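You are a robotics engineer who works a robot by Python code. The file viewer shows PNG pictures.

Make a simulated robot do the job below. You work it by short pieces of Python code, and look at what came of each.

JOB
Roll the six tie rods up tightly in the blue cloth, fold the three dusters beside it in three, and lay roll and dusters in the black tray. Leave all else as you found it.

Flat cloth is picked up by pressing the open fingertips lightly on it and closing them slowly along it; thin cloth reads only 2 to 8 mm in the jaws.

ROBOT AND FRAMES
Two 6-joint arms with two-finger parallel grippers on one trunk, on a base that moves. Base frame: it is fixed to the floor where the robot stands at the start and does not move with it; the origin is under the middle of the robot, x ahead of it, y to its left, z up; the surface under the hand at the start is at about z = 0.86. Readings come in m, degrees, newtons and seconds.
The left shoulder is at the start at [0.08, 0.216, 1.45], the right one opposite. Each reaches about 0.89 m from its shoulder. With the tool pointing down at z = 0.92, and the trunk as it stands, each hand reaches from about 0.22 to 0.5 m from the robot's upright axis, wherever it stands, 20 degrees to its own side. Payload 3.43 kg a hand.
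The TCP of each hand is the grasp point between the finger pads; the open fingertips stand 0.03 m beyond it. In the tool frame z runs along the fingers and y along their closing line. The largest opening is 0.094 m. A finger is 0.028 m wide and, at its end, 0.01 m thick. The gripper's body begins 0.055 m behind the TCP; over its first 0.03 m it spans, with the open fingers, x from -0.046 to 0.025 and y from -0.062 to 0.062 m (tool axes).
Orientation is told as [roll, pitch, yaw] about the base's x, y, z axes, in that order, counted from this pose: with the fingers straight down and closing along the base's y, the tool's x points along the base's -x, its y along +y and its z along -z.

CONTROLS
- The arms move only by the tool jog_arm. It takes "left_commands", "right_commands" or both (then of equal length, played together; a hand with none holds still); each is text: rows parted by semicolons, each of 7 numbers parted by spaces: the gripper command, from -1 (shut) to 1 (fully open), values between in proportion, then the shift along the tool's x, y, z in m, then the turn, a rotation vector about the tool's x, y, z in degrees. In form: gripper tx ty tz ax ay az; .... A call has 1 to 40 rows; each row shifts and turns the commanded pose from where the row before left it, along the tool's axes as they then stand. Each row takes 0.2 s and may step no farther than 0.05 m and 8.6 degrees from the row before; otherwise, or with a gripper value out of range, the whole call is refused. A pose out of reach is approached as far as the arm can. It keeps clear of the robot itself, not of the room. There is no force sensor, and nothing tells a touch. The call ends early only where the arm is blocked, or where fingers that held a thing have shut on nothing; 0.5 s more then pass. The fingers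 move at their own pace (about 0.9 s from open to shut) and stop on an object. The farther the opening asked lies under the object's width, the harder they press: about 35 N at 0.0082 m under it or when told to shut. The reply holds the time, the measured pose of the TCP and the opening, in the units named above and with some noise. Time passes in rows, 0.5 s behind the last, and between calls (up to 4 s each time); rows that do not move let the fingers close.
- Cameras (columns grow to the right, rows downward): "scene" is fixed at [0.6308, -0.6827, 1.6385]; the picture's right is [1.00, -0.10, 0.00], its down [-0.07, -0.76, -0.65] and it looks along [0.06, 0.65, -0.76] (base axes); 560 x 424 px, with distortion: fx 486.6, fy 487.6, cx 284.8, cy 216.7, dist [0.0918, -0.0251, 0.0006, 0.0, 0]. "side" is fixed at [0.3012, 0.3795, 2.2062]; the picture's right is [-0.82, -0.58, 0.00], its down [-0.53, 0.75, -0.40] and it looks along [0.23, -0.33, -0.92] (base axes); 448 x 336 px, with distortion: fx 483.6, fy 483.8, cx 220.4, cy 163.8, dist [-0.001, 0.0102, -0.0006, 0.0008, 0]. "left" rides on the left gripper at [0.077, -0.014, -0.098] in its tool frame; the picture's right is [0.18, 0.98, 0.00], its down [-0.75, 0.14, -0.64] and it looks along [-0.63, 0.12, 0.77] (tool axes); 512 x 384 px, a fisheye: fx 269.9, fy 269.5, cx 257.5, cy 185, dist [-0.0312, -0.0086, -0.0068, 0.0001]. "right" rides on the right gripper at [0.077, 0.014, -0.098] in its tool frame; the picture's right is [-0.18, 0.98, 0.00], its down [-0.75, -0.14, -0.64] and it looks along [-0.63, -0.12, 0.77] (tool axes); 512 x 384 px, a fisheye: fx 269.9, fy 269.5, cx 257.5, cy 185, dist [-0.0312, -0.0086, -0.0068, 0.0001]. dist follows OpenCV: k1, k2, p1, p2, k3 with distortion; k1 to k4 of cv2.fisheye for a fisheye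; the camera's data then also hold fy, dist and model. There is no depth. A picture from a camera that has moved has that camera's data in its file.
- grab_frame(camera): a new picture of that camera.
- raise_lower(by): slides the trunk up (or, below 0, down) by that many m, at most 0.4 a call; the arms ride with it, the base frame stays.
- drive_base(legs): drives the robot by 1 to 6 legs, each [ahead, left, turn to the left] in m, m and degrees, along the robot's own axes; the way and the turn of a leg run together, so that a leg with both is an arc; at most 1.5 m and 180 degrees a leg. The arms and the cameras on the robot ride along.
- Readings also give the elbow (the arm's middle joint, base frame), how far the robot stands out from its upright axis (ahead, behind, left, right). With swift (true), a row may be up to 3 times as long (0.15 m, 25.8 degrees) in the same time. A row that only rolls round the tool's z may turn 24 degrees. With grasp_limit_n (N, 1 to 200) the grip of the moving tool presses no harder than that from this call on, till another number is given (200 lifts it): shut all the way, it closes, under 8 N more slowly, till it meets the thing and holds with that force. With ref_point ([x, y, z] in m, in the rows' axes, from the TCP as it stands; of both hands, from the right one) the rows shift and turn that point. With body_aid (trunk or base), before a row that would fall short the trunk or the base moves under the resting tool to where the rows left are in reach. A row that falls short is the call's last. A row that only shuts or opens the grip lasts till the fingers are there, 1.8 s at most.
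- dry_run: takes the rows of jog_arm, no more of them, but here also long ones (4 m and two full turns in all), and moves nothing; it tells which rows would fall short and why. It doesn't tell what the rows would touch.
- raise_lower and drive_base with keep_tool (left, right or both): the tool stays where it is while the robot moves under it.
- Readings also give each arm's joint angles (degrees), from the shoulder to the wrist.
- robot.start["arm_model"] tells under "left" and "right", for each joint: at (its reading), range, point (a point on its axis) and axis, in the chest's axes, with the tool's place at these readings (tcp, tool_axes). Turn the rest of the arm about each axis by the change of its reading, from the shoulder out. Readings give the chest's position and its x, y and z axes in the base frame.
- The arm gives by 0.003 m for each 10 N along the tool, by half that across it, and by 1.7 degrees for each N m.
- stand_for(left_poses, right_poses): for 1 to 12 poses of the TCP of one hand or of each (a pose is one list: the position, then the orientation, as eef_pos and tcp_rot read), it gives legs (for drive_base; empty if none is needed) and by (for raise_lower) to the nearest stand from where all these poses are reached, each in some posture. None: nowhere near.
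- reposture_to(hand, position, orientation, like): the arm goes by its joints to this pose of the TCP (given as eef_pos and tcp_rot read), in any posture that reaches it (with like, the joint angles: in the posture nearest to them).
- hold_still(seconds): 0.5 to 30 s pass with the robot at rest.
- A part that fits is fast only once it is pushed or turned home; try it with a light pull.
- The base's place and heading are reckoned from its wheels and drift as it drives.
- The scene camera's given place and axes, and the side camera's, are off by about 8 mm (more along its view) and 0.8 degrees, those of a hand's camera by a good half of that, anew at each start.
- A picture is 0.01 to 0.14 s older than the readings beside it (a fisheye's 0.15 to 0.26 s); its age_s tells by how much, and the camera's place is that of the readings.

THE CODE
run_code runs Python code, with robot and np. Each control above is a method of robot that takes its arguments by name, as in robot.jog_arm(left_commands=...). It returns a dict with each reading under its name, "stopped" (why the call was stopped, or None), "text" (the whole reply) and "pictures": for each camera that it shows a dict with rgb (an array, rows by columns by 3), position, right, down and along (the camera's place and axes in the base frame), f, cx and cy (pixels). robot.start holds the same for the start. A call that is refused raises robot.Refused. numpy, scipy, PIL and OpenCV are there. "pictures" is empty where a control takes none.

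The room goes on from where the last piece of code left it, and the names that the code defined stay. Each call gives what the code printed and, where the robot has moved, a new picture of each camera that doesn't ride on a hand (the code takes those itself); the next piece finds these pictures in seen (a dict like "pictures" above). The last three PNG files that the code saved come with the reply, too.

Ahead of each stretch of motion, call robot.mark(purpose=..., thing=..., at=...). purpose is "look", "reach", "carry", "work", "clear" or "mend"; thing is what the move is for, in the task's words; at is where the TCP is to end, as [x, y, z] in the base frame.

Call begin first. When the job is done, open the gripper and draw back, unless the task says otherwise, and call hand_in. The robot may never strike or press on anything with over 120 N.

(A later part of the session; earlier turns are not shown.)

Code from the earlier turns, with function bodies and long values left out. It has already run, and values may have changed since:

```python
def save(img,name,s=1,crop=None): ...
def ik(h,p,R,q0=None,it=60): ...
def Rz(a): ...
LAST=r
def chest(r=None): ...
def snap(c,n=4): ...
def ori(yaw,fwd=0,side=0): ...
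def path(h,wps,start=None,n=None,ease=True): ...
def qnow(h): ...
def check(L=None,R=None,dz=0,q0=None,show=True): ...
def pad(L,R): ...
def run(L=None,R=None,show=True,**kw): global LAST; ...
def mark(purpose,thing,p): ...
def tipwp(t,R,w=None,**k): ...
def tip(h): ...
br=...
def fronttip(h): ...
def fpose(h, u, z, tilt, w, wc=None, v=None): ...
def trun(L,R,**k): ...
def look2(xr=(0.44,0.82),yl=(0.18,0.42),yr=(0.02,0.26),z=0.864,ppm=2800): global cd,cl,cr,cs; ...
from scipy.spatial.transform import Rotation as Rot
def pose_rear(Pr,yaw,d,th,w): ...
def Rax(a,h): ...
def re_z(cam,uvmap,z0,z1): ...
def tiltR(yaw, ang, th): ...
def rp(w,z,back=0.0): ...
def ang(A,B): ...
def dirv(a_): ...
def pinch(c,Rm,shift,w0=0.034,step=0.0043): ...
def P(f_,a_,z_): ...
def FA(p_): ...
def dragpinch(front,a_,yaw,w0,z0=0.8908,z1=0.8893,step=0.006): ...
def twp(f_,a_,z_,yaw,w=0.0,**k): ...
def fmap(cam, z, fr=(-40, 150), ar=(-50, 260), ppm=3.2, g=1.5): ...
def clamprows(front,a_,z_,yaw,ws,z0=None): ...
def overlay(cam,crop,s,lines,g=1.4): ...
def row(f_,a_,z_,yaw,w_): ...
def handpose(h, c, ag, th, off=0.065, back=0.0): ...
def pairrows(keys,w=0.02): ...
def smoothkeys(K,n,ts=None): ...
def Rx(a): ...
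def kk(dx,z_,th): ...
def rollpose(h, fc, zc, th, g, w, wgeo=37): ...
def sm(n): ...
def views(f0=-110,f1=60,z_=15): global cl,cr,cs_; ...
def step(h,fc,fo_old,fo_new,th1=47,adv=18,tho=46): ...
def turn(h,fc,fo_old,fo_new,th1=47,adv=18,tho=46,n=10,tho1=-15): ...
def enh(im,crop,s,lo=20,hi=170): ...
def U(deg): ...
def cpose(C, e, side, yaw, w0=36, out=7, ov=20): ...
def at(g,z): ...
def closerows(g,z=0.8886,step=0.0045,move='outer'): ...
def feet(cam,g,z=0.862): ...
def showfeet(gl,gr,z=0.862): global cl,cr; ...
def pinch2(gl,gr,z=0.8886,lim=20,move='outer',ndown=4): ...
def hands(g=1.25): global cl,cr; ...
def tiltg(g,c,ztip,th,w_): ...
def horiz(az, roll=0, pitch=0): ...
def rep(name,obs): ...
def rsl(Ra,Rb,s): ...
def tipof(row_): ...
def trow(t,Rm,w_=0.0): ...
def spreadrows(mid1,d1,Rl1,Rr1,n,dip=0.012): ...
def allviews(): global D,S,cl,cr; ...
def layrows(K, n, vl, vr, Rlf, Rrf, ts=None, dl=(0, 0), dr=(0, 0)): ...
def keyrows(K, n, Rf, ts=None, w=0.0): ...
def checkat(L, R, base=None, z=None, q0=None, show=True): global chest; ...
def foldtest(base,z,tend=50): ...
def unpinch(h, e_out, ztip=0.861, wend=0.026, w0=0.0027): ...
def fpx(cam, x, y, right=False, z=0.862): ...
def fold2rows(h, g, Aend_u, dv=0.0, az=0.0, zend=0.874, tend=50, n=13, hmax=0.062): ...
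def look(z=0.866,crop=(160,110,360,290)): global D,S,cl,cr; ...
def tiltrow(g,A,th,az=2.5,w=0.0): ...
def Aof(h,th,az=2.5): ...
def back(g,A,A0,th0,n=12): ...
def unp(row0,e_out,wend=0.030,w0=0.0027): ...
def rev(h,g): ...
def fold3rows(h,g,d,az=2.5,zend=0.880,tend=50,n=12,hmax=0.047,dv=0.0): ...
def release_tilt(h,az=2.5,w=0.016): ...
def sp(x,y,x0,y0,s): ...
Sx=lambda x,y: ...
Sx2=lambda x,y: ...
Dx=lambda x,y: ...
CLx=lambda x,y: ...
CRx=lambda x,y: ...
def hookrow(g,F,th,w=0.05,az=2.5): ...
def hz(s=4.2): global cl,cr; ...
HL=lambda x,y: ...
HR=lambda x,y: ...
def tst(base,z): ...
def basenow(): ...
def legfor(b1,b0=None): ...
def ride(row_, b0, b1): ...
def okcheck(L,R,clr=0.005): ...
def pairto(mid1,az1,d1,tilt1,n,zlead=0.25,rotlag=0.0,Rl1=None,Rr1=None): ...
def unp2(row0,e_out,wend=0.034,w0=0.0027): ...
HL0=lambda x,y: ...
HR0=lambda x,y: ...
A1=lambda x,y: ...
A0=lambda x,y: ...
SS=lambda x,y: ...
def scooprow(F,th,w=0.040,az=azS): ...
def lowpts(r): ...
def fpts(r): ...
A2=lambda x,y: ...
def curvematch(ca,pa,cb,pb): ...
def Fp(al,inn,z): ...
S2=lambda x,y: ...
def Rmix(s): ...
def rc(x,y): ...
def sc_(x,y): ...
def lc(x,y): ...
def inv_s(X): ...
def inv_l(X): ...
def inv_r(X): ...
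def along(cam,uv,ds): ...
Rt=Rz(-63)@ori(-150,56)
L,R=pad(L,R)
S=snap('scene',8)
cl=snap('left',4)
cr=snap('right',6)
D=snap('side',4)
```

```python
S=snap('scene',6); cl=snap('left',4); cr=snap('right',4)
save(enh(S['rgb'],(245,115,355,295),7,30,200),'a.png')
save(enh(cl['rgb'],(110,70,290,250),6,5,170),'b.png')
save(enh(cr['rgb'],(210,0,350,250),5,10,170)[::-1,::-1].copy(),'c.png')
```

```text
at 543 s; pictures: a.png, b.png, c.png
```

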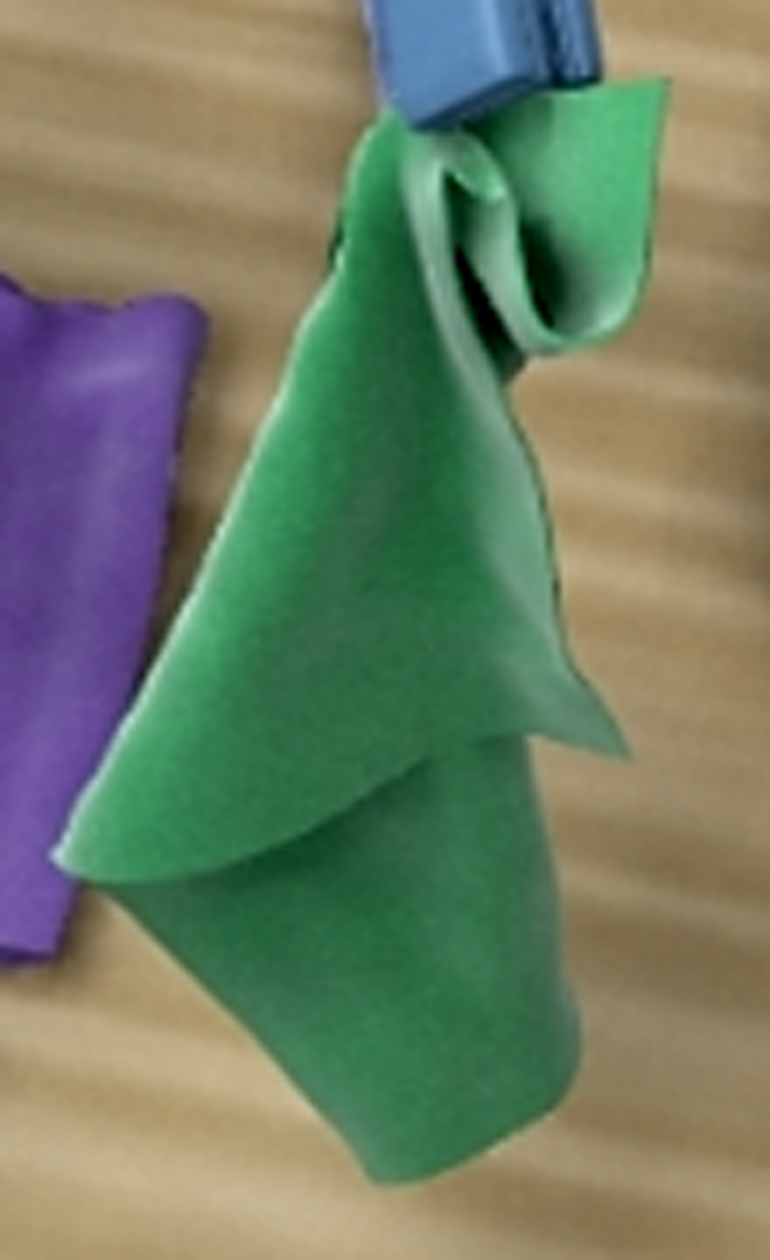

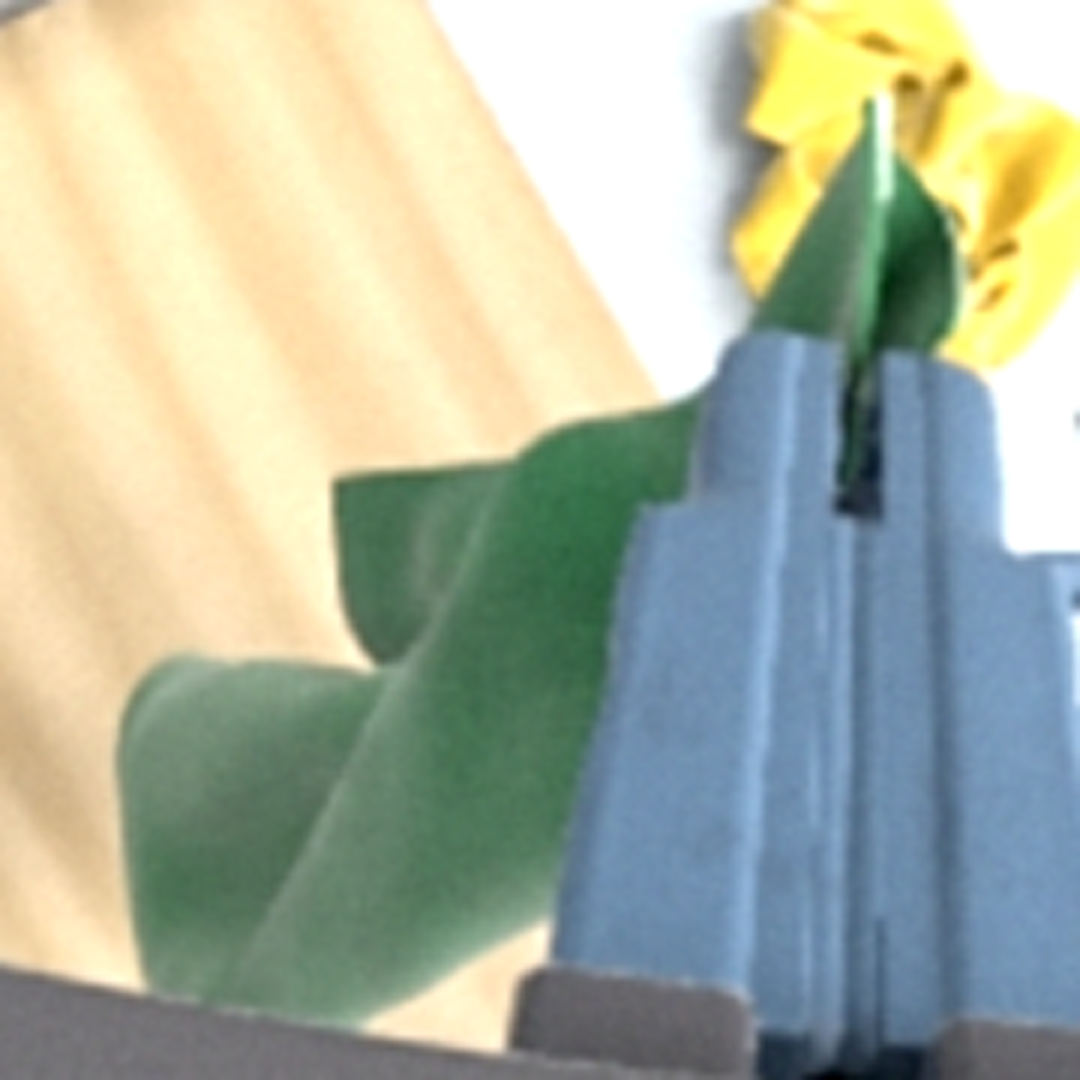

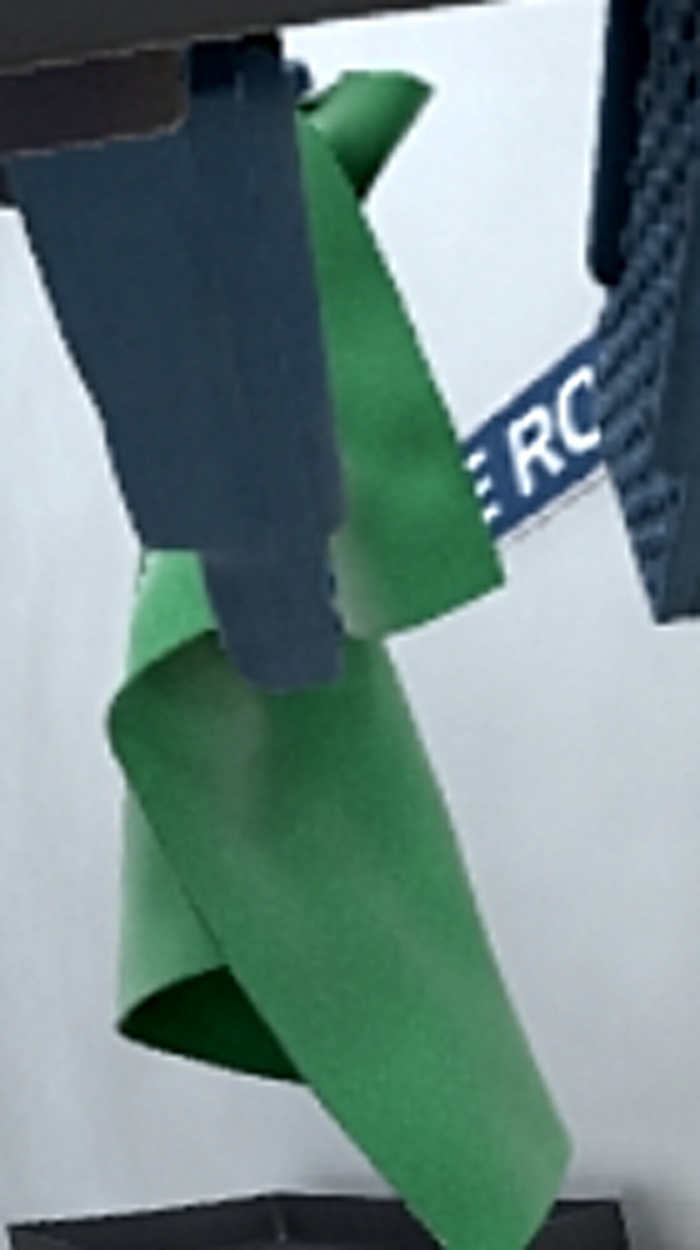

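```python
T0=tip('left'); print(T0)
def rc(x,y): return sp(700-x,1250-y,210,0,5)
def sc_(x,y): return sp(x,y,245,115,7)
def lc(x,y): return sp(x,y,110,70,6)
G4=rep('G4',[(S,sc_(630,757)),(cl,lc(333,479)),(cr,rc(505,580))])
G4h=rep('G4 hands',[(cl,lc(333,479)),(cr,rc(505,580))])
G4s=rep('G4 S+R',[(S,sc_(630,757)),(cr,rc(505,580))])
G1=rep('G1',[(S,sc_(669,77)),(cl,lc(876,95)),(cr,rc(433,90))])
print('bottom edge (R->L)'); curvematch(cr,[rc(470,596),rc(440,610),rc(410,625),rc(380,639)],cl,[lc(333,479),lc(336,570),lc(345,620),lc(365,655),lc(390,665)])
print('bottom edge (R->S)'); curvematch(cr,[rc(470,596),rc(440,610),rc(410,625),rc(380,639),rc(345,632),rc(215,632),rc(150,662),rc(110,712)],S,[sc_(630,757),sc_(528,736),sc_(470,740),sc_(430,760),sc_(300,835),sc_(190,877),sc_(90,880),sc_(55,858)])
print('edge a (R->S)'); curvematch(cr,[rc(485,525),rc(465,450),rc(435,370),rc(400,285),rc(360,200),rc(320,135)],S,[sc_(630,757),sc_(572,665),sc_(557,610),sc_(552,520),sc_(528,440),sc_(480,340),sc_(450,250),sc_(443,180)])
print('edge a (R->L)'); curvematch(cr,[rc(485,525),rc(465,450),rc(435,370)],cl,[lc(333,479),lc(420,470),lc(515,460),lc(700,440)])
```

```text
[ 0.7481 -0.001   1.2725]
G4 [ 0.783 -0.01   1.121] dist 0.156 [array([-0.2,  0.6]), array([-0.5, -1.3]), array([1.3, 0.1])]
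G4 hands [ 0.783 -0.011  1.12 ] dist 0.157 [array([ 0.3, -1.2]), array([ 0.9, -0.5])]
G4 S+R [ 0.784 -0.01   1.121] dist 0.156 [array([0.5, 0.6]), array([0.8, 0.2])]
G1 [ 0.782 -0.013  1.287] dist 0.039 [array([3.4, 7.3]), array([-8. , -8.4]), array([7.8, 3.5])]
bottom edge (R->L)
[ 0.7757 -0.0066  1.1172] 0.01
[ 0.7685 -0.0029  1.1146] 0.0
[ 0.7605 -0.0004  1.1114] 0.0
[ 0.7492 -0.0032  1.1065] 0.0
bottom edge (R->S)
[ 0.7764 -0.0058  1.1176] 0.01
[ 0.7684 -0.003   1.1146] 0.0
[ 0.7604 -0.0005  1.1114] 0.0
[ 0.7511 -0.0004  1.1076] 0.0
[ 0.7314 -0.0169  1.1031] 0.0
[ 0.6871 -0.0417  1.093 ] 0.02
[ 0.6745 -0.0383  1.0876] 0.0
[ 0.6682 -0.0307  1.0797] 0.0
edge a (R->S)
[ 0.7798 -0.0133  1.1342] 0.01
[ 0.7742 -0.019   1.1522] 0.02
[ 0.7681 -0.0212  1.1736] 0.0
[ 0.764  -0.019   1.2004] 0.0
[ 0.7555 -0.0196  1.2263] 0.01
[ 0.7467 -0.0185  1.2478] 0.0
edge a (R->L)
[ 0.7748 -0.0197  1.1311] 0.0
[ 0.7677 -0.027   1.1477] 0.0
[ 0.7623 -0.0287  1.1686] 0.01
at 543 s; pictures: none, as the robot has not moved
```

```python
import io,contextlib
def quiet(L,R,**k):
    f_=io.StringIO()
    with contextlib.redirect_stdout(f_): check(L,R,**k)
    return f_.getvalue().split('\n')
G4=np.array([0.783,-0.0105,1.1205])
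e_b=np.array([-0.86,0.355,-0.36]); e_b/=np.linalg.norm(e_b)
e_a=np.array([-0.29,-0.30,0.91]); e_a/=np.linalg.norm(e_a)
nn=np.cross(e_b,e_a); nn/=np.linalg.norm(nn); print(nn, e_a@e_b)
def Rg(mis,el=0):
    # fingers: perpendicular to edge a, turned by mis about edge a, raised by el in the jaw plane
    eb=np.cross(e_a,nn); z=Rot.from_rotvec(-np.radians(mis)*e_a).as_matrix()@eb; x=-e_a; y=np.cross(z,x)
    Rm=np.c_[x,y,z]
    return Rm@Rot.from_rotvec([0,-np.radians(el),0]).as_matrix()
for mis in (20,25,30,35,40,45):
    for el in (0,15,30):
        Rm=Rg(mis,el); z=Rm[:,2]
        t_=G4+0.012*e_a+0.020*np.cross(e_a,nn)
        R=path('right',[tipwp(t_-0.06*z,Rm,0.034),tipwp(t_,Rm,0.034)])
        print(mis,el,'az %.0f el %.0f'%(np.degrees(np.arctan2(z[1],z[0])),np.degrees(np.arcsin(z[2]))),quiet(None,R)[1][:130])
```

```text
[0.2191 0.9037 0.3678] -0.18493923539506513
20 0 az 143 el -3 right n 15 margins [ 70.  65.   5.  81. -26.   3.] bad [4, 5, 6, 7, 8, 9, 10, 11, 12, 13, 14] maxstep 24 q end [  -4.   58.    7. 
20 15 az 150 el 10 right n 15 margins [ 70.  66.  21.  79. -49.  -8.] bad [3, 4, 5, 6, 7, 8, 9, 10, 11, 12, 13, 14] maxstep 22 q end [  -6.   48.   2
20 30 az 156 el 24 right n 16 margins [ 70.  66.   4.  76. -45.  28.] bad [4, 5, 6, 7, 8, 9, 10, 11, 12, 13, 14, 15] maxstep 34 q end [  -8.   50.   
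25 0 az 139 el -1 right n 14 margins [ 70.  63.   0.  80. -23.   5.] bad [4, 5, 6, 7, 8, 9, 10, 11, 12, 13] maxstep 29 q end [  -3.   59.    2.   49
25 15 az 145 el 12 right n 15 margins [ 70.  66.  25.  78. -39.  30.] bad [4, 5, 6, 7, 8, 9, 10, 11, 12, 13, 14] maxstep 19 q end [  -4.   45.   27. 
25 30 az 152 el 26 right n 16 margins [ 70.  66.  15.  74. -47.  42.] bad [4, 5, 6, 7, 8, 9, 10, 11, 12, 13, 14, 15] maxstep 24 q end [  -7.   45.   
30 0 az 134 el 1 right n 13 margins [ 71.  65.   0.  80. -22.   9.] bad [4, 5, 6, 7, 8, 9, 10, 11, 12] maxstep 34 q end [  -2.   58.    2.   54. -1
30 15 az 141 el 14 right n 14 margins [ 70.  66.  12.  77. -45.   3.] bad [4, 5, 6, 7, 8, 9, 10, 11, 12, 13] maxstep 28 q end [  -3.   47.   19.   63
30 30 az 148 el 28 right n 15 margins [ 70.  66.   0.  75. -46.  27.] bad [4, 5, 6, 7, 8, 9, 10, 11, 12, 13, 14] maxstep 33 q end [  -6.   50.    6. 
35 0 az 130 el 3 right n 13 margins [ 70.  66.   5.  79. -21.  17.] bad [4, 5, 6, 7, 8, 9, 10, 11, 12] maxstep 32 q end [  -0.   55.    7.   62. -1
35 15 az 136 el 16 right n 14 margins [ 70.  66.  16.  76. -42.  14.] bad [4, 5, 6, 7, 8, 9, 10, 11, 12, 13] maxstep 26 q end [  -2.   46.   19.   75
35 30 az 143 el 30 right n 15 margins [ 70.  66.   1.  74. -44.  32.] bad [4, 5, 6, 7, 8, 9, 10, 11, 12, 13, 14] maxstep 34 q end [  -5.   50.    4. 
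40 0 az 125 el 5 right n 12 margins [ 71.  66.   0.  78. -18.  17.] bad [4, 5, 6, 7, 8, 9, 10, 11] maxstep 29 q end [   1.   56.    2.   65. -130. 
40 15 az 132 el 19 right n 13 margins [ 70.  66.   6.  75. -33.  22.] bad [4, 5, 6, 7, 8, 9, 10, 11, 12] maxstep 30 q end [  -1.   50.    8.   77. -1
40 30 az 139 el 32 right n 14 margins [ 70.  66.   0.  72. -42.  34.] bad [4, 5, 6, 7, 8, 9, 10, 11, 12, 13] maxstep 28 q end [  -4.   50.    2.   92
45 0 az 121 el 7 right n 12 margins [ 70.  66.   0.  77. -16.  19.] bad [4, 5, 6, 7, 8, 9, 10, 11] maxstep 34 q end [   2.   55.    2.   70. -128. 
45 15 az 127 el 21 right n 13 margins [ 70.  66.  14.  74. -33.  35.] bad [4, 5, 6, 7, 8, 9, 10, 11, 12] maxstep 25 q end [  -0.   44.   19.   90. -1
45 30 az 135 el 34 right n 14 margins [ 70.  66.   0.  66. -41.  34.] bad [4, 5, 6, 7, 8, 9, 10, 11, 12, 13] maxstep 32 q end [  -3.   50.    2.   98
at 543 s; pictures: none, as the robot has not moved
```

```python
cp,cR=chest(); print(cp, robot.start['arm_model']['left']['joints'] if 'joints' in robot.start['arm_model']['left'] else robot.start['arm_model']['left'].keys())
def solve(h,row_,q):
    q2,ok,mg=ik(h,cR.T@(row_[0]-cp),cR.T@row_[1],q); return q2,ok,mg
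rel=G4+0.012*e_a+0.020*np.cross(e_a,nn)-T0
ql0=qnow('left'); qr0=np.array([20,20,80,75,-110,-120.])
out=[]
import time; t_s=time.time()
for u_ in (0.56,0.62,0.68):
  for v_ in (-0.06,0.02,0.10,0.18):
    for z_ in (1.22,1.28):
      bestL=None
      for til in (56,68,80):
        for az_ in (-70,-85,-100,-115,-130):
            Rt=Rz(az_)@ori(-110,til); q,ok,mg=solve('left',trow((u_,v_,z_),Rt),np.array([0,15,125,60,-105,-150.]))
            if not ok or mg[:5].min()<2: continue
            yw=-110-(q[5]+170); rot=(az_+63)+0.67*(yw+150)
            if bestL is None or rot<bestL[0]: bestL=(rot,az_,yw,til,q)
      if bestL is None: continue
      rot=bestL[0]; t_=np.array([u_,v_,z_])+Rz(rot)@rel; found={}
      for el in (0,-15,-30):
        for mis in (0,10,20,30,40):
            Rm=Rz(rot)@Rg(mis,el); ok2=True
            for b_ in (0,0.05):
                q,ok,mg=solve('right',trow(t_-b_*Rm[:,2],Rm),qr0)
                if not ok or mg.min()<2: ok2=False
            if ok2: found[el]=mis; break
      print((u_,v_,z_),'rot %.0f az %d yw %.0f til %d'%bestL[:4],found)
print(time.time()-t_s)
```

```text
[0.2519 0.1175 1.4992] dict_keys(['at', 'range', 'point', 'axis', 'slides', 'tcp', 'tool_axes'])
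(0.56, -0.06, 1.22) rot -41 az -130 yw -111 til 68 {}
(0.56, -0.06, 1.28) rot -48 az -130 yw -122 til 68 {}
(0.56, 0.02, 1.22) rot -38 az -130 yw -107 til 80 {}
(0.56, 0.02, 1.28) rot -46 az -130 yw -118 til 80 {-30: 40}
(0.56, 0.1, 1.22) rot -14 az -100 yw -115 til 68 {}
(0.56, 0.1, 1.28) rot -18 az -100 yw -121 til 80 {}
(0.62, -0.06, 1.22) rot -38 az -130 yw -107 til 68 {}
(0.62, -0.06, 1.28) rot -45 az -130 yw -117 til 68 {}
(0.62, 0.02, 1.22) rot -27 az -115 yw -113 til 68 {}
(0.62, 0.02, 1.28) rot -35 az -115 yw -124 til 68 {}
(0.62, 0.1, 1.22) rot -14 az -100 yw -115 til 68 {-30: 40}
(0.62, 0.1, 1.28) rot -23 az -100 yw -128 til 68 {-15: 40, -30: 40}
(0.62, 0.18, 1.22) rot 6 az -85 yw -108 til 80 {}
(0.62, 0.18, 1.28) rot -3 az -85 yw -121 til 80 {-30: 40}
(0.68, -0.06, 1.22) rot -34 az -130 yw -101 til 68 {}
(0.68, -0.06, 1.28) rot -38 az -130 yw -106 til 80 {}
(0.68, 0.02, 1.22) rot -25 az -115 yw -109 til 68 {-30: 40}
(0.68, 0.02, 1.28) rot -32 az -115 yw -119 til 68 {-15: 40, -30: 40}
(0.68, 0.1, 1.22) rot -12 az -100 yw -113 til 68 {-30: 40}
(0.68, 0.1, 1.28) rot -20 az -100 yw -125 til 68 {-15: 40, -30: 40}
(0.68, 0.18, 1.22) rot 2 az -85 yw -115 til 68 {-30: 40}
(0.68, 0.18, 1.28) rot -7 az -85 yw -128 til 68 {-15: 40, -30: 40}
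1.8641040325164795
at 543 s; pictures: none, as the robot has not moved
```

```python
out=[]; t_s=time.time()
for u_ in (0.60,0.64,0.68,0.72):
  for v_ in (-0.06,-0.02,0.02,0.06,0.10,0.14):
    for z_ in (1.24,1.28,1.32):
      bestL=None
      for til in (62,70,78,86):
        for az_ in range(-95,-146,-5):
            Rt=Rz(az_)@ori(-110,til); q,ok,mg=solve('left',trow((u_,v_,z_),Rt),np.array([0,15,125,60,-105,-150.]))
            if not ok or mg[:5].min()<1.5: break
            yw=-110-(q[5]+170); rot=(az_+63)+0.67*(yw+150)
            if bestL is None or rot<bestL[0]: bestL=(rot,az_,yw,til,q)
      if bestL is None: continue
      rot=bestL[0]; t_=np.array([u_,v_,z_])+Rz(rot)@rel; found={}
      for el in (0,-15,-30):
        for mis in range(15,56,3):
            Rm=Rz(rot)@Rg(mis,el); ok2=True
            q,ok,mg=solve('right',trow(t_,Rm),qr0)
            if ok and mg.min()>=1.5: found[el]=mis; break
      out.append((found.get(-15,99),found.get(-30,99),found.get(0,99),(u_,v_,z_),np.round(bestL[:4])))
out.sort(key=lambda x:x[0]+x[1])
for o in out[:20]: print(o)
print(time.time()-t_s)
```

```text
(15, 15, 15, (0.6, 0.1, 1.32), array([ -40., -120., -125.,   86.]))
(15, 15, 18, (0.6, 0.14, 1.32), array([ -31., -110., -126.,   86.]))
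(15, 15, 18, (0.64, 0.1, 1.32), array([ -39., -120., -123.,   86.]))
(15, 15, 18, (0.64, 0.14, 1.32), array([ -30., -110., -124.,   86.]))
(18, 18, 21, (0.6, 0.02, 1.32), array([ -52., -135., -120.,   86.]))
(18, 18, 21, (0.6, 0.06, 1.32), array([ -44., -125., -123.,   86.]))
(18, 18, 21, (0.64, 0.06, 1.32), array([ -42., -125., -120.,   86.]))
(18, 18, 21, (0.68, 0.14, 1.32), array([ -28., -110., -122.,   86.]))
(18, 18, 24, (0.72, 0.14, 1.32), array([ -26., -110., -119.,   86.]))
(21, 18, 24, (0.6, 0.06, 1.28), array([ -39., -125., -116.,   86.]))
(21, 18, 27, (0.6, 0.1, 1.28), array([ -30., -115., -117.,   86.]))
(21, 18, 24, (0.68, 0.1, 1.32), array([ -32., -115., -120.,   86.]))
(21, 21, 24, (0.64, 0.02, 1.32), array([ -46., -130., -118.,   86.]))
(21, 21, 27, (0.64, 0.1, 1.28), array([ -29., -115., -116.,   86.]))
(21, 21, 24, (0.72, 0.1, 1.32), array([ -30., -115., -117.,   86.]))
(24, 21, 30, (0.6, 0.1, 1.24), array([ -25., -115., -109.,   86.]))
(24, 21, 27, (0.6, 0.14, 1.28), array([ -21., -105., -118.,   86.]))
(24, 21, 30, (0.64, 0.02, 1.28), array([ -41., -130., -111.,   86.]))
(24, 21, 33, (0.64, 0.1, 1.24), array([ -24., -115., -108.,   86.]))
(24, 21, 30, (0.64, 0.14, 1.28), array([ -20., -105., -117.,   86.]))
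4.211624622344971
at 543 s; pictures: none, as the robot has not moved
```

```python
Rt=Rz(-116)@ori(-123,85); tl=np.array([0.645,0.115,1.32])
rot=-35
t_=tl+Rz(rot)@rel; print(t_)
for mis in (15,20,25,30):
    Rm=Rz(rot)@Rg(mis,-10); z=Rm[:,2]
    print(mis,'az %.0f el %.0f'%(np.degrees(np.arctan2(z[1],z[0])),np.degrees(np.arcsin(z[2]))),[ (solve('right',trow(t_-b_*z,Rm),qr0)[0].round(0),solve('right',trow(t_-b_*z,Rm),qr0)[2].min().round(0)) for b_ in (0,0.03,0.06)])
L=path('left',[tipwp(tl,Rt,0.0,v=0.018,a=5.5)])
Rm=Rz(rot)@Rg(42,-10); z=Rm[:,2]; print('az %.0f el %.0f'%(np.degrees(np.arctan2(z[1],z[0])),np.degrees(np.arcsin(z[2]))))
R=path('right',[tipwp(t_-0.095*z+[0.008,0,0],Rm,0.036,v=0.03,a=6.5)],n=len(L))
print(tipof(R[-1])); check(L,R)
```

```text
[0.6515 0.1019 1.175 ]
15 az 109 el -15 [(array([  -7.,   12.,   99.,   83., -113.,  -98.]), np.float64(2.0)), (array([  -4.,   14.,   97.,   84., -117.,  -97.]), np.float64(-2.0)), (array([  -0.,   17.,   96.,   86., -120.,  -97.]), np.float64(-5.0))]
20 az 104 el -12 [(array([  -6.,   10.,  101.,   84., -109.,  -97.]), np.float64(6.0)), (array([  -2.,   11.,  100.,   85., -113.,  -97.]), np.float64(2.0)), (array([   1.,   13.,   99.,   86., -116.,  -97.]), np.float64(-1.0))]
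25 az 100 el -10 [(array([  -5.,    7.,  103.,   84., -105.,  -97.]), np.float64(10.0)), (array([  -1.,    8.,  103.,   86., -109.,  -97.]), np.float64(6.0)), (array([   3.,   10.,  102.,   87., -113.,  -96.]), np.float64(2.0))]
30 az 95 el -8 [(array([  -5.,    4.,  105.,   85., -101.,  -97.]), np.float64(14.0)), (array([  -0.,    5.,  105.,   86., -105.,  -97.]), np.float64(10.0)), (array([   4.,    6.,  104.,   88., -109.,  -96.]), np.float64(6.0))]
az 84 el -3
[0.6499 0.0076 1.1806]
left n 12 margins [91. 80. 15. 59.  2.  0.] bad [] maxstep 8 q end [   9.   14.  117.  105. -113. -170.]
right n 12 margins [70. 63. 39. 73.  9. 75.] bad [] maxstep 3 q end [  12.   -1.  108.   91. -105.  -97.]
arm clearance 0.148 at row 11
at 543 s; pictures: none, as the robot has not moved
```

```python
Rt=Rz(-116)@ori(-121,85)
L=path('left',[tipwp(tl,Rt,0.0,v=0.016,a=5)])
R=path('right',[tipwp(t_-0.105*z+[0.012,0,-0.004],Rm,0.036,v=0.03,a=6.5)],n=len(L))
okcheck(L,R)
mark('reach','second corner of the green duster',R[-1][0])
run(L,R,grasp_limit_n=25)
```

```text
left n 13 margins [91. 80. 15. 59.  2.  1.] bad [] maxstep 7 q end [   9.   14.  117.  105. -113. -168.]
right n 13 margins [69. 63. 41. 73.  9. 74.] bad [] maxstep 2 q end [  13.    0.  106.   91. -106.  -98.]
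arm clearance 0.158 at row 12
left joints allow a turn about the tool's z of: [0.0, -340.0]
right joints allow a turn about the tool's z of: [270.0, -70.0]
left [0.6568 0.1411 1.3236] rpy [ 84.1  30.8 151. ] w 0.0023 err mm [-1.3 -0.7  1. ] deg 0.1 q [   9.   14.  118.  105. -113. -167.]
right [ 0.6491 -0.0327  1.1793] rpy [-81.7 -65.7 166.4] w 0.0361 err mm [-0.8 -0.6  0.3] deg 0.3 q [  14.   -0.  107.   91. -106.  -98.]
t 545.7 chest [0.252 0.117 1.499]
at 546 s; pictures: scene, side
```

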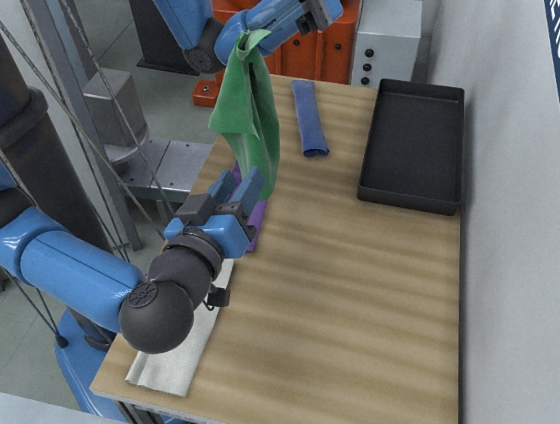

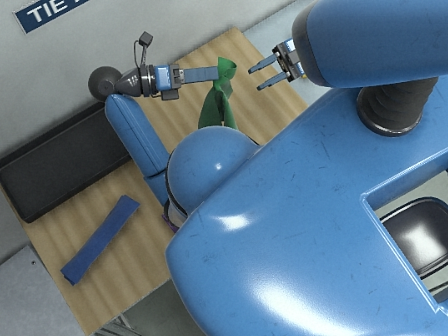

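```python
S=snap('scene',6); cl=snap('left',4); cr=snap('right',4)
save(enh(S['rgb'],(190,30,330,260),6,30,200),'a.png')
save(br(cl['rgb'],1.4),'b.png',2.4)
save(enh(cr['rgb'],(150,0,400,260),4.5,10,170)[::-1,::-1].copy(),'c.png')
```

```text
at 549 s; pictures: a.png, b.png, c.png
```

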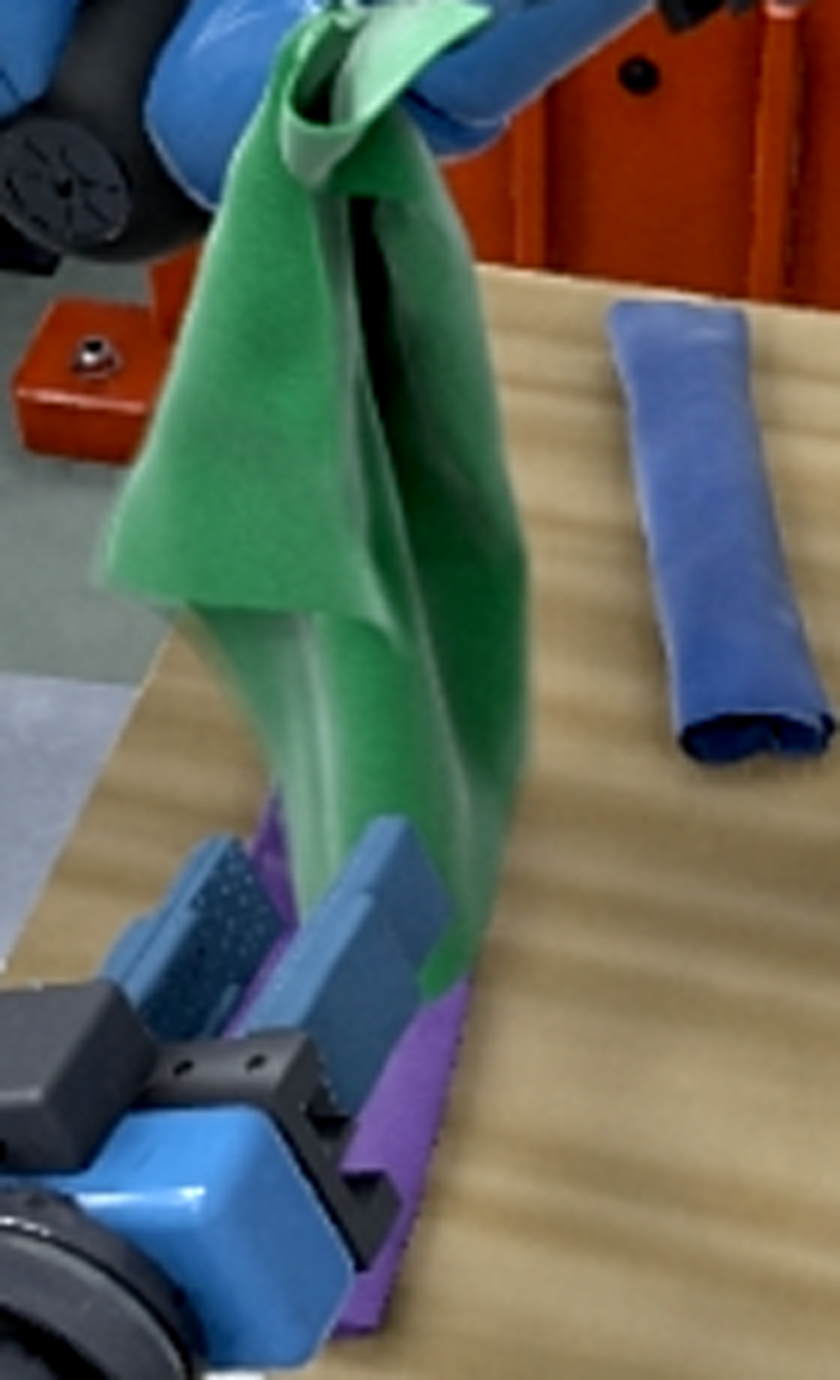

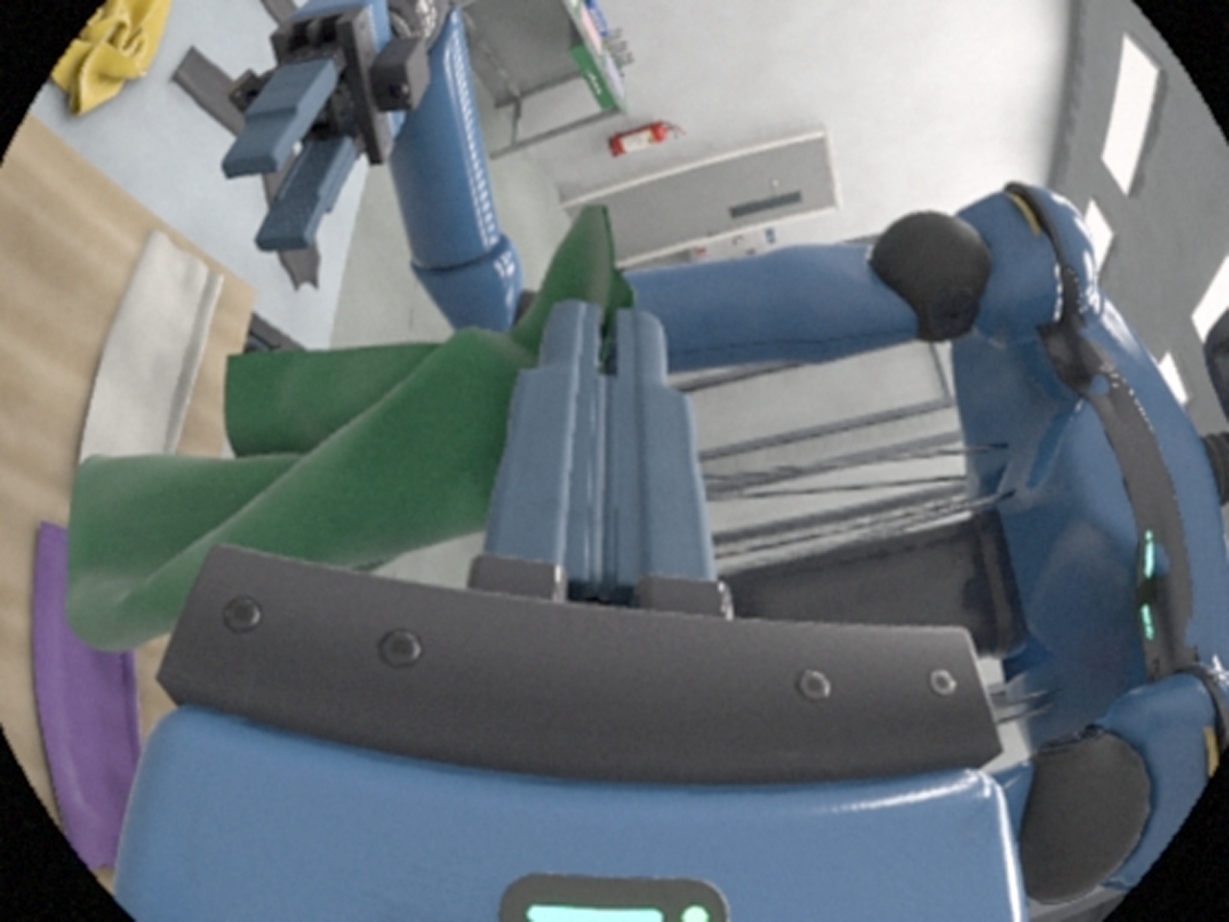

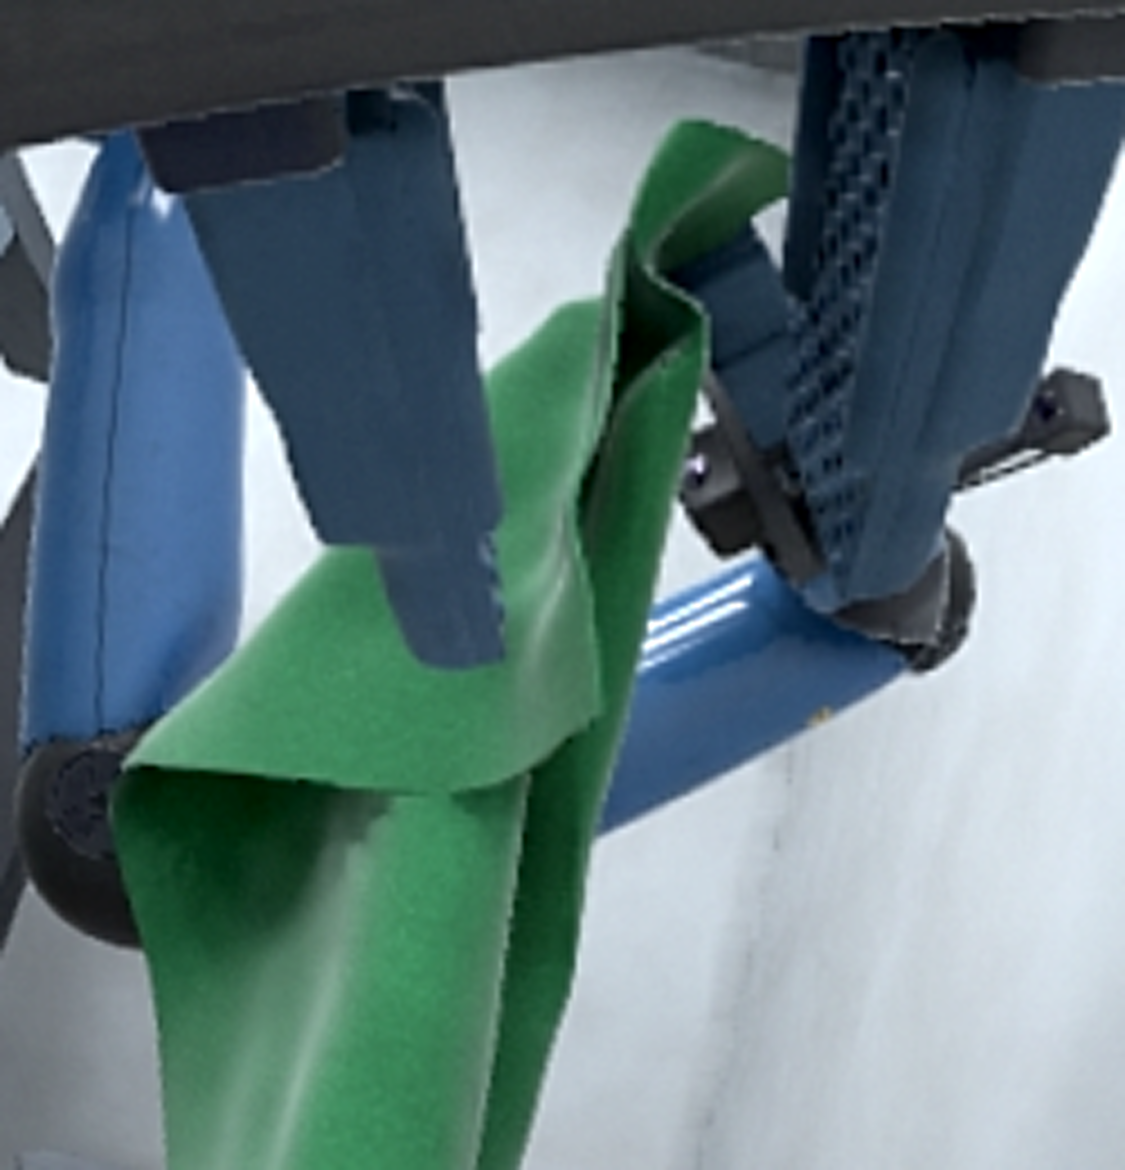

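```python
S=snap('scene',6); cl=snap('left',4); cr=snap('right',4)
save(enh(S['rgb'],(200,50,300,160),10,30,200),'a.png')
save(enh(cl['rgb'],(70,120,220,220),8,10,170),'b.png')
save(enh(cr['rgb'],(230,60,390,200),7,10,170)[::-1,::-1].copy(),'c.png')
```

```text
at 549 s; pictures: a.png, b.png, c.png
```

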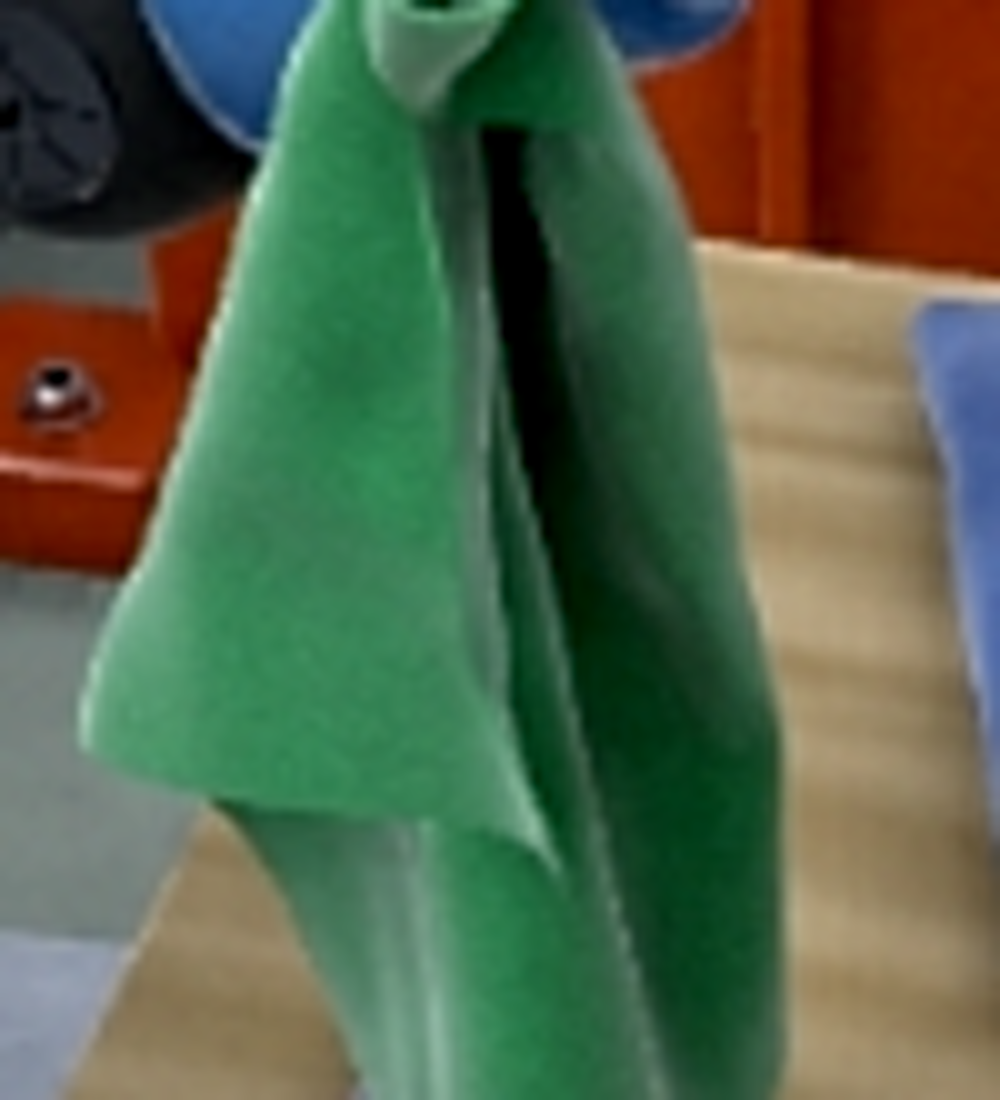

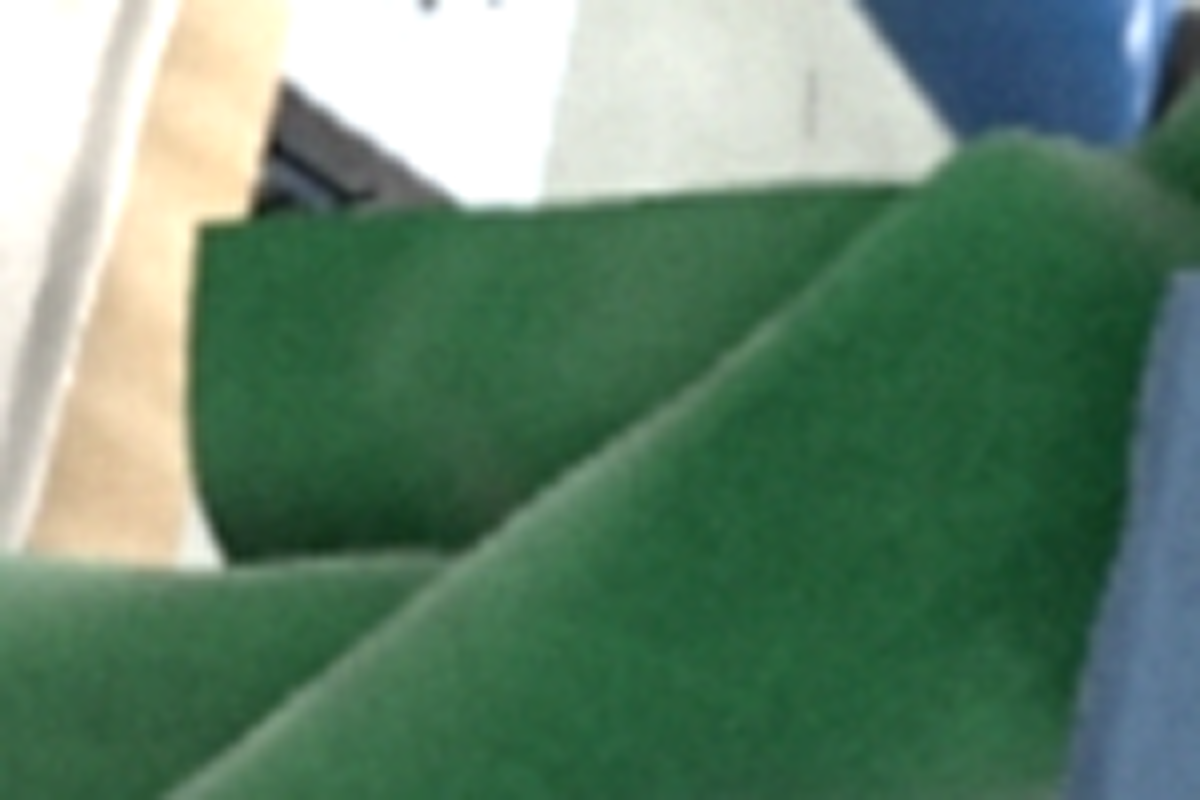

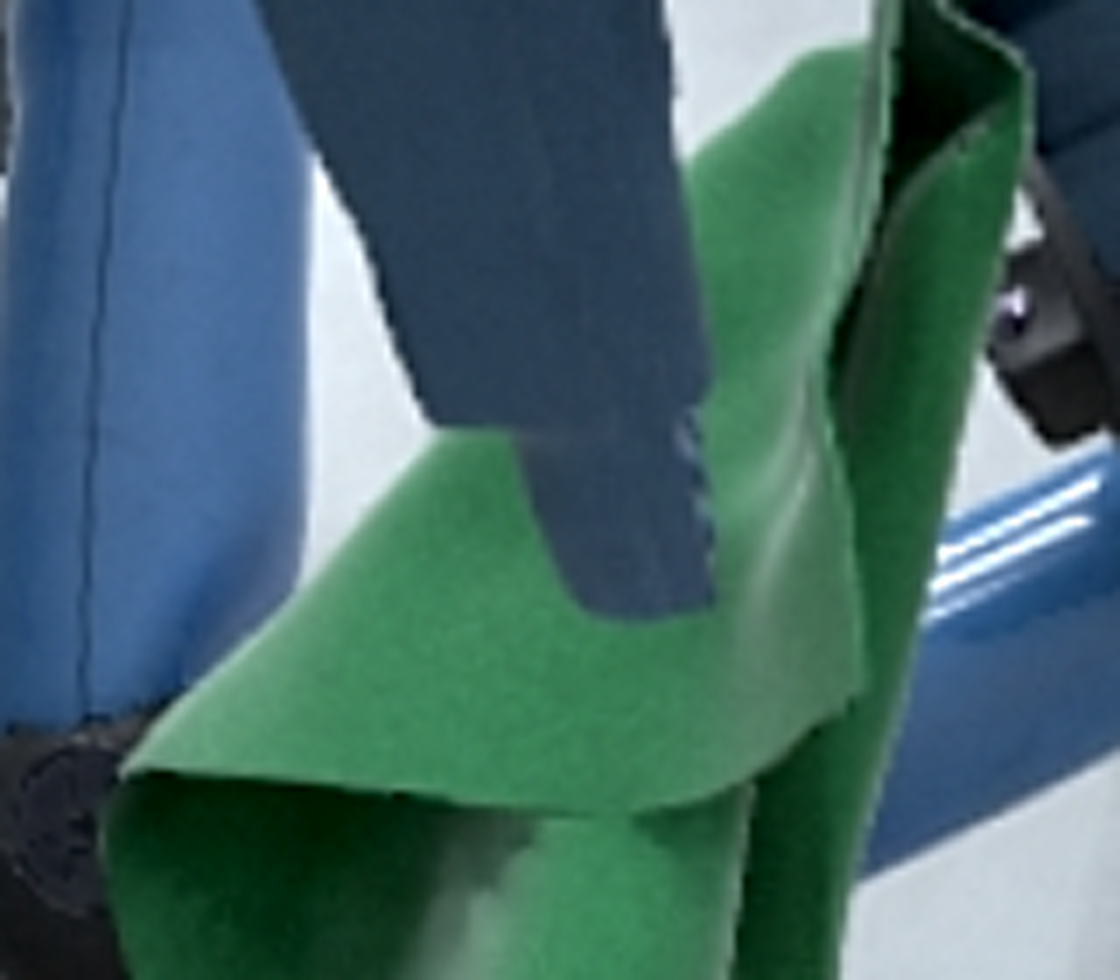

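```python
T0=tip('left'); print(T0)
def rc(x,y): return sp(1120-x,980-y,230,60,7)
def sc_(x,y): return sp(x,y,200,50,10)
def lc(x,y): return sp(x,y,70,120,8)
G4=rep('G4',[(S,sc_(563,882)),(cl,lc(199,224)),(cr,rc(864,696))])
G4h=rep('G4 hands',[(cl,lc(199,224)),(cr,rc(864,696))])
G4s=rep('G4 S+R',[(S,sc_(563,882)),(cr,rc(864,696))])
print('bottom edge (R->L)'); Bb=curvematch(cr,[rc(830,722),rc(790,752),rc(750,781),rc(700,800),rc(650,812)],cl,[lc(199,224),lc(191,320),lc(190,430),lc(200,505),lc(226,565),lc(260,620)])
print('bottom edge (R->S)'); Bs=curvematch(cr,[rc(830,722),rc(790,752),rc(750,781),rc(700,800),rc(650,812),rc(550,812),rc(400,793),rc(250,777),rc(125,772)],S,[sc_(563,882),sc_(530,848),sc_(480,828),sc_(420,820),sc_(300,808),sc_(210,798),sc_(120,770),sc_(82,740)])
print('edge a (R->L)'); Aa=curvematch(cr,[rc(861,630),rc(857,560),rc(851,480),rc(828,390),rc(838,310),rc(868,250)],cl,[lc(199,224),lc(350,210),lc(540,205),lc(750,186),lc(910,184),lc(1100,180)])
```

```text
[0.6437 0.1143 1.321 ]
G4 [0.65  0.073 1.179] dist 0.148 [array([1.2, 0.7]), array([-0. ,  0.6]), array([1.7, 1.8])]
G4 hands [0.651 0.073 1.179] dist 0.148 [array([-1.,  0.]), array([0.7, 1. ])]
G4 S+R [0.65  0.074 1.179] dist 0.148 [array([1.2, 0.4]), array([2.1, 1.2])]
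bottom edge (R->L)
[0.6476 0.0973 1.1817] 0.6
[0.6439 0.0943 1.1759] 0.88
[0.6404 0.0914 1.1703] 1.09
[0.6366 0.0835 1.1641] 0.0
[0.6298 0.0987 1.1644] 0.0
bottom edge (R->S)
[0.6477 0.0778 1.176 ] 1.87
[0.645  0.0823 1.1723] 0.0
[0.6411 0.0883 1.1691] 0.0
[0.6356 0.0947 1.1667] 0.0
[0.6298 0.0987 1.1644] 0.0
[0.6175 0.1025 1.1615] 0.0
[0.5984 0.1046 1.1582] 0.02
[0.5778 0.1082 1.1542] 0.01
[0.5568 0.1189 1.1501] 0.0
edge a (R->L)
[0.6494 0.0741 1.1862] 0.01
[0.6468 0.0751 1.1948] 0.0
[0.6435 0.0762 1.205 ] 0.01
[0.6379 0.0766 1.2157] 0.04
[0.636  0.0793 1.2283] 0.0
[0.6371 0.083  1.2401] 0.01
at 549 s; pictures: none, as the robot has not moved
```

```python
G4=np.array([0.6505,0.073,1.179])
e_b=np.array([-0.457,0.743,-0.486]); e_a=np.array([-0.26,0.12,0.96]); e_a/=np.linalg.norm(e_a)
nn=np.cross(e_b,e_a); nn/=np.linalg.norm(nn); eb2=np.cross(e_a,nn)
Rm=Rg(19,0); z=Rm[:,2]; print('az %.0f el %.0f'%(np.degrees(np.arctan2(z[1],z[0])),np.degrees(np.arcsin(z[2]))),Rm[:,1])
yv=Rm[:,1]*np.sign(Rm[:,1]@nn)
t_=G4+0.011*e_a+0.021*z-0.003*yv
R=path('right',[tipwp(t_-0.035*z+0.003*yv,Rg(25,0),0.030,v=0.025,r=0.02),tipwp(t_,Rm,0.030,v=0.012)])
okcheck(None,R)
print(t_, len(R))
mark('reach','second corner of the green duster',R[-1][0])
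run(None,R)
S=snap('scene',3); cl=snap('left',3); cr=snap('right',3)
save(enh(S['rgb'],(200,50,320,190),7,30,200),'a.png')
save(enh(cl['rgb'],(50,80,220,220),7,10,170),'b.png')
save(enh(cr['rgb'],(200,60,390,240),5,10,170)[::-1,::-1].copy(),'c.png')
```

```text
az 105 el -11 [-0.9318 -0.2917 -0.2159]
left n 7 margins [98. 80. 30. 59.  2.  4.] bad [] maxstep 0 q end [   9.   14.  117.  105. -113. -168.]
right n 7 margins [96. 67. 41. 74.  4. 77.] bad [] maxstep 5 q end [  -5.    9.  103.   86. -111.  -84.]
arm clearance 0.100 at row 6
[0.6395 0.0934 1.185 ] 7
right joints allow a turn about the tool's z of: [250.0, -80.0]
left [0.6568 0.1413 1.3236] rpy [ 84.1  30.8 151. ] w 0.0023 err mm [-1.3 -0.6  1. ] deg 0.1 q [   9.   14.  118.  105. -113. -167.]
right [0.6457 0.0645 1.191 ] rpy [-49.2 -73.6 155.3] w 0.03 err mm [-1.4 -0.4  0.4] deg 0.2 q [  -5.    8.  103.   86. -111.  -83.]
t 550.6 chest [0.252 0.118 1.499]
at 551 s; pictures: scene, side, a.png, b.png, c.png
```

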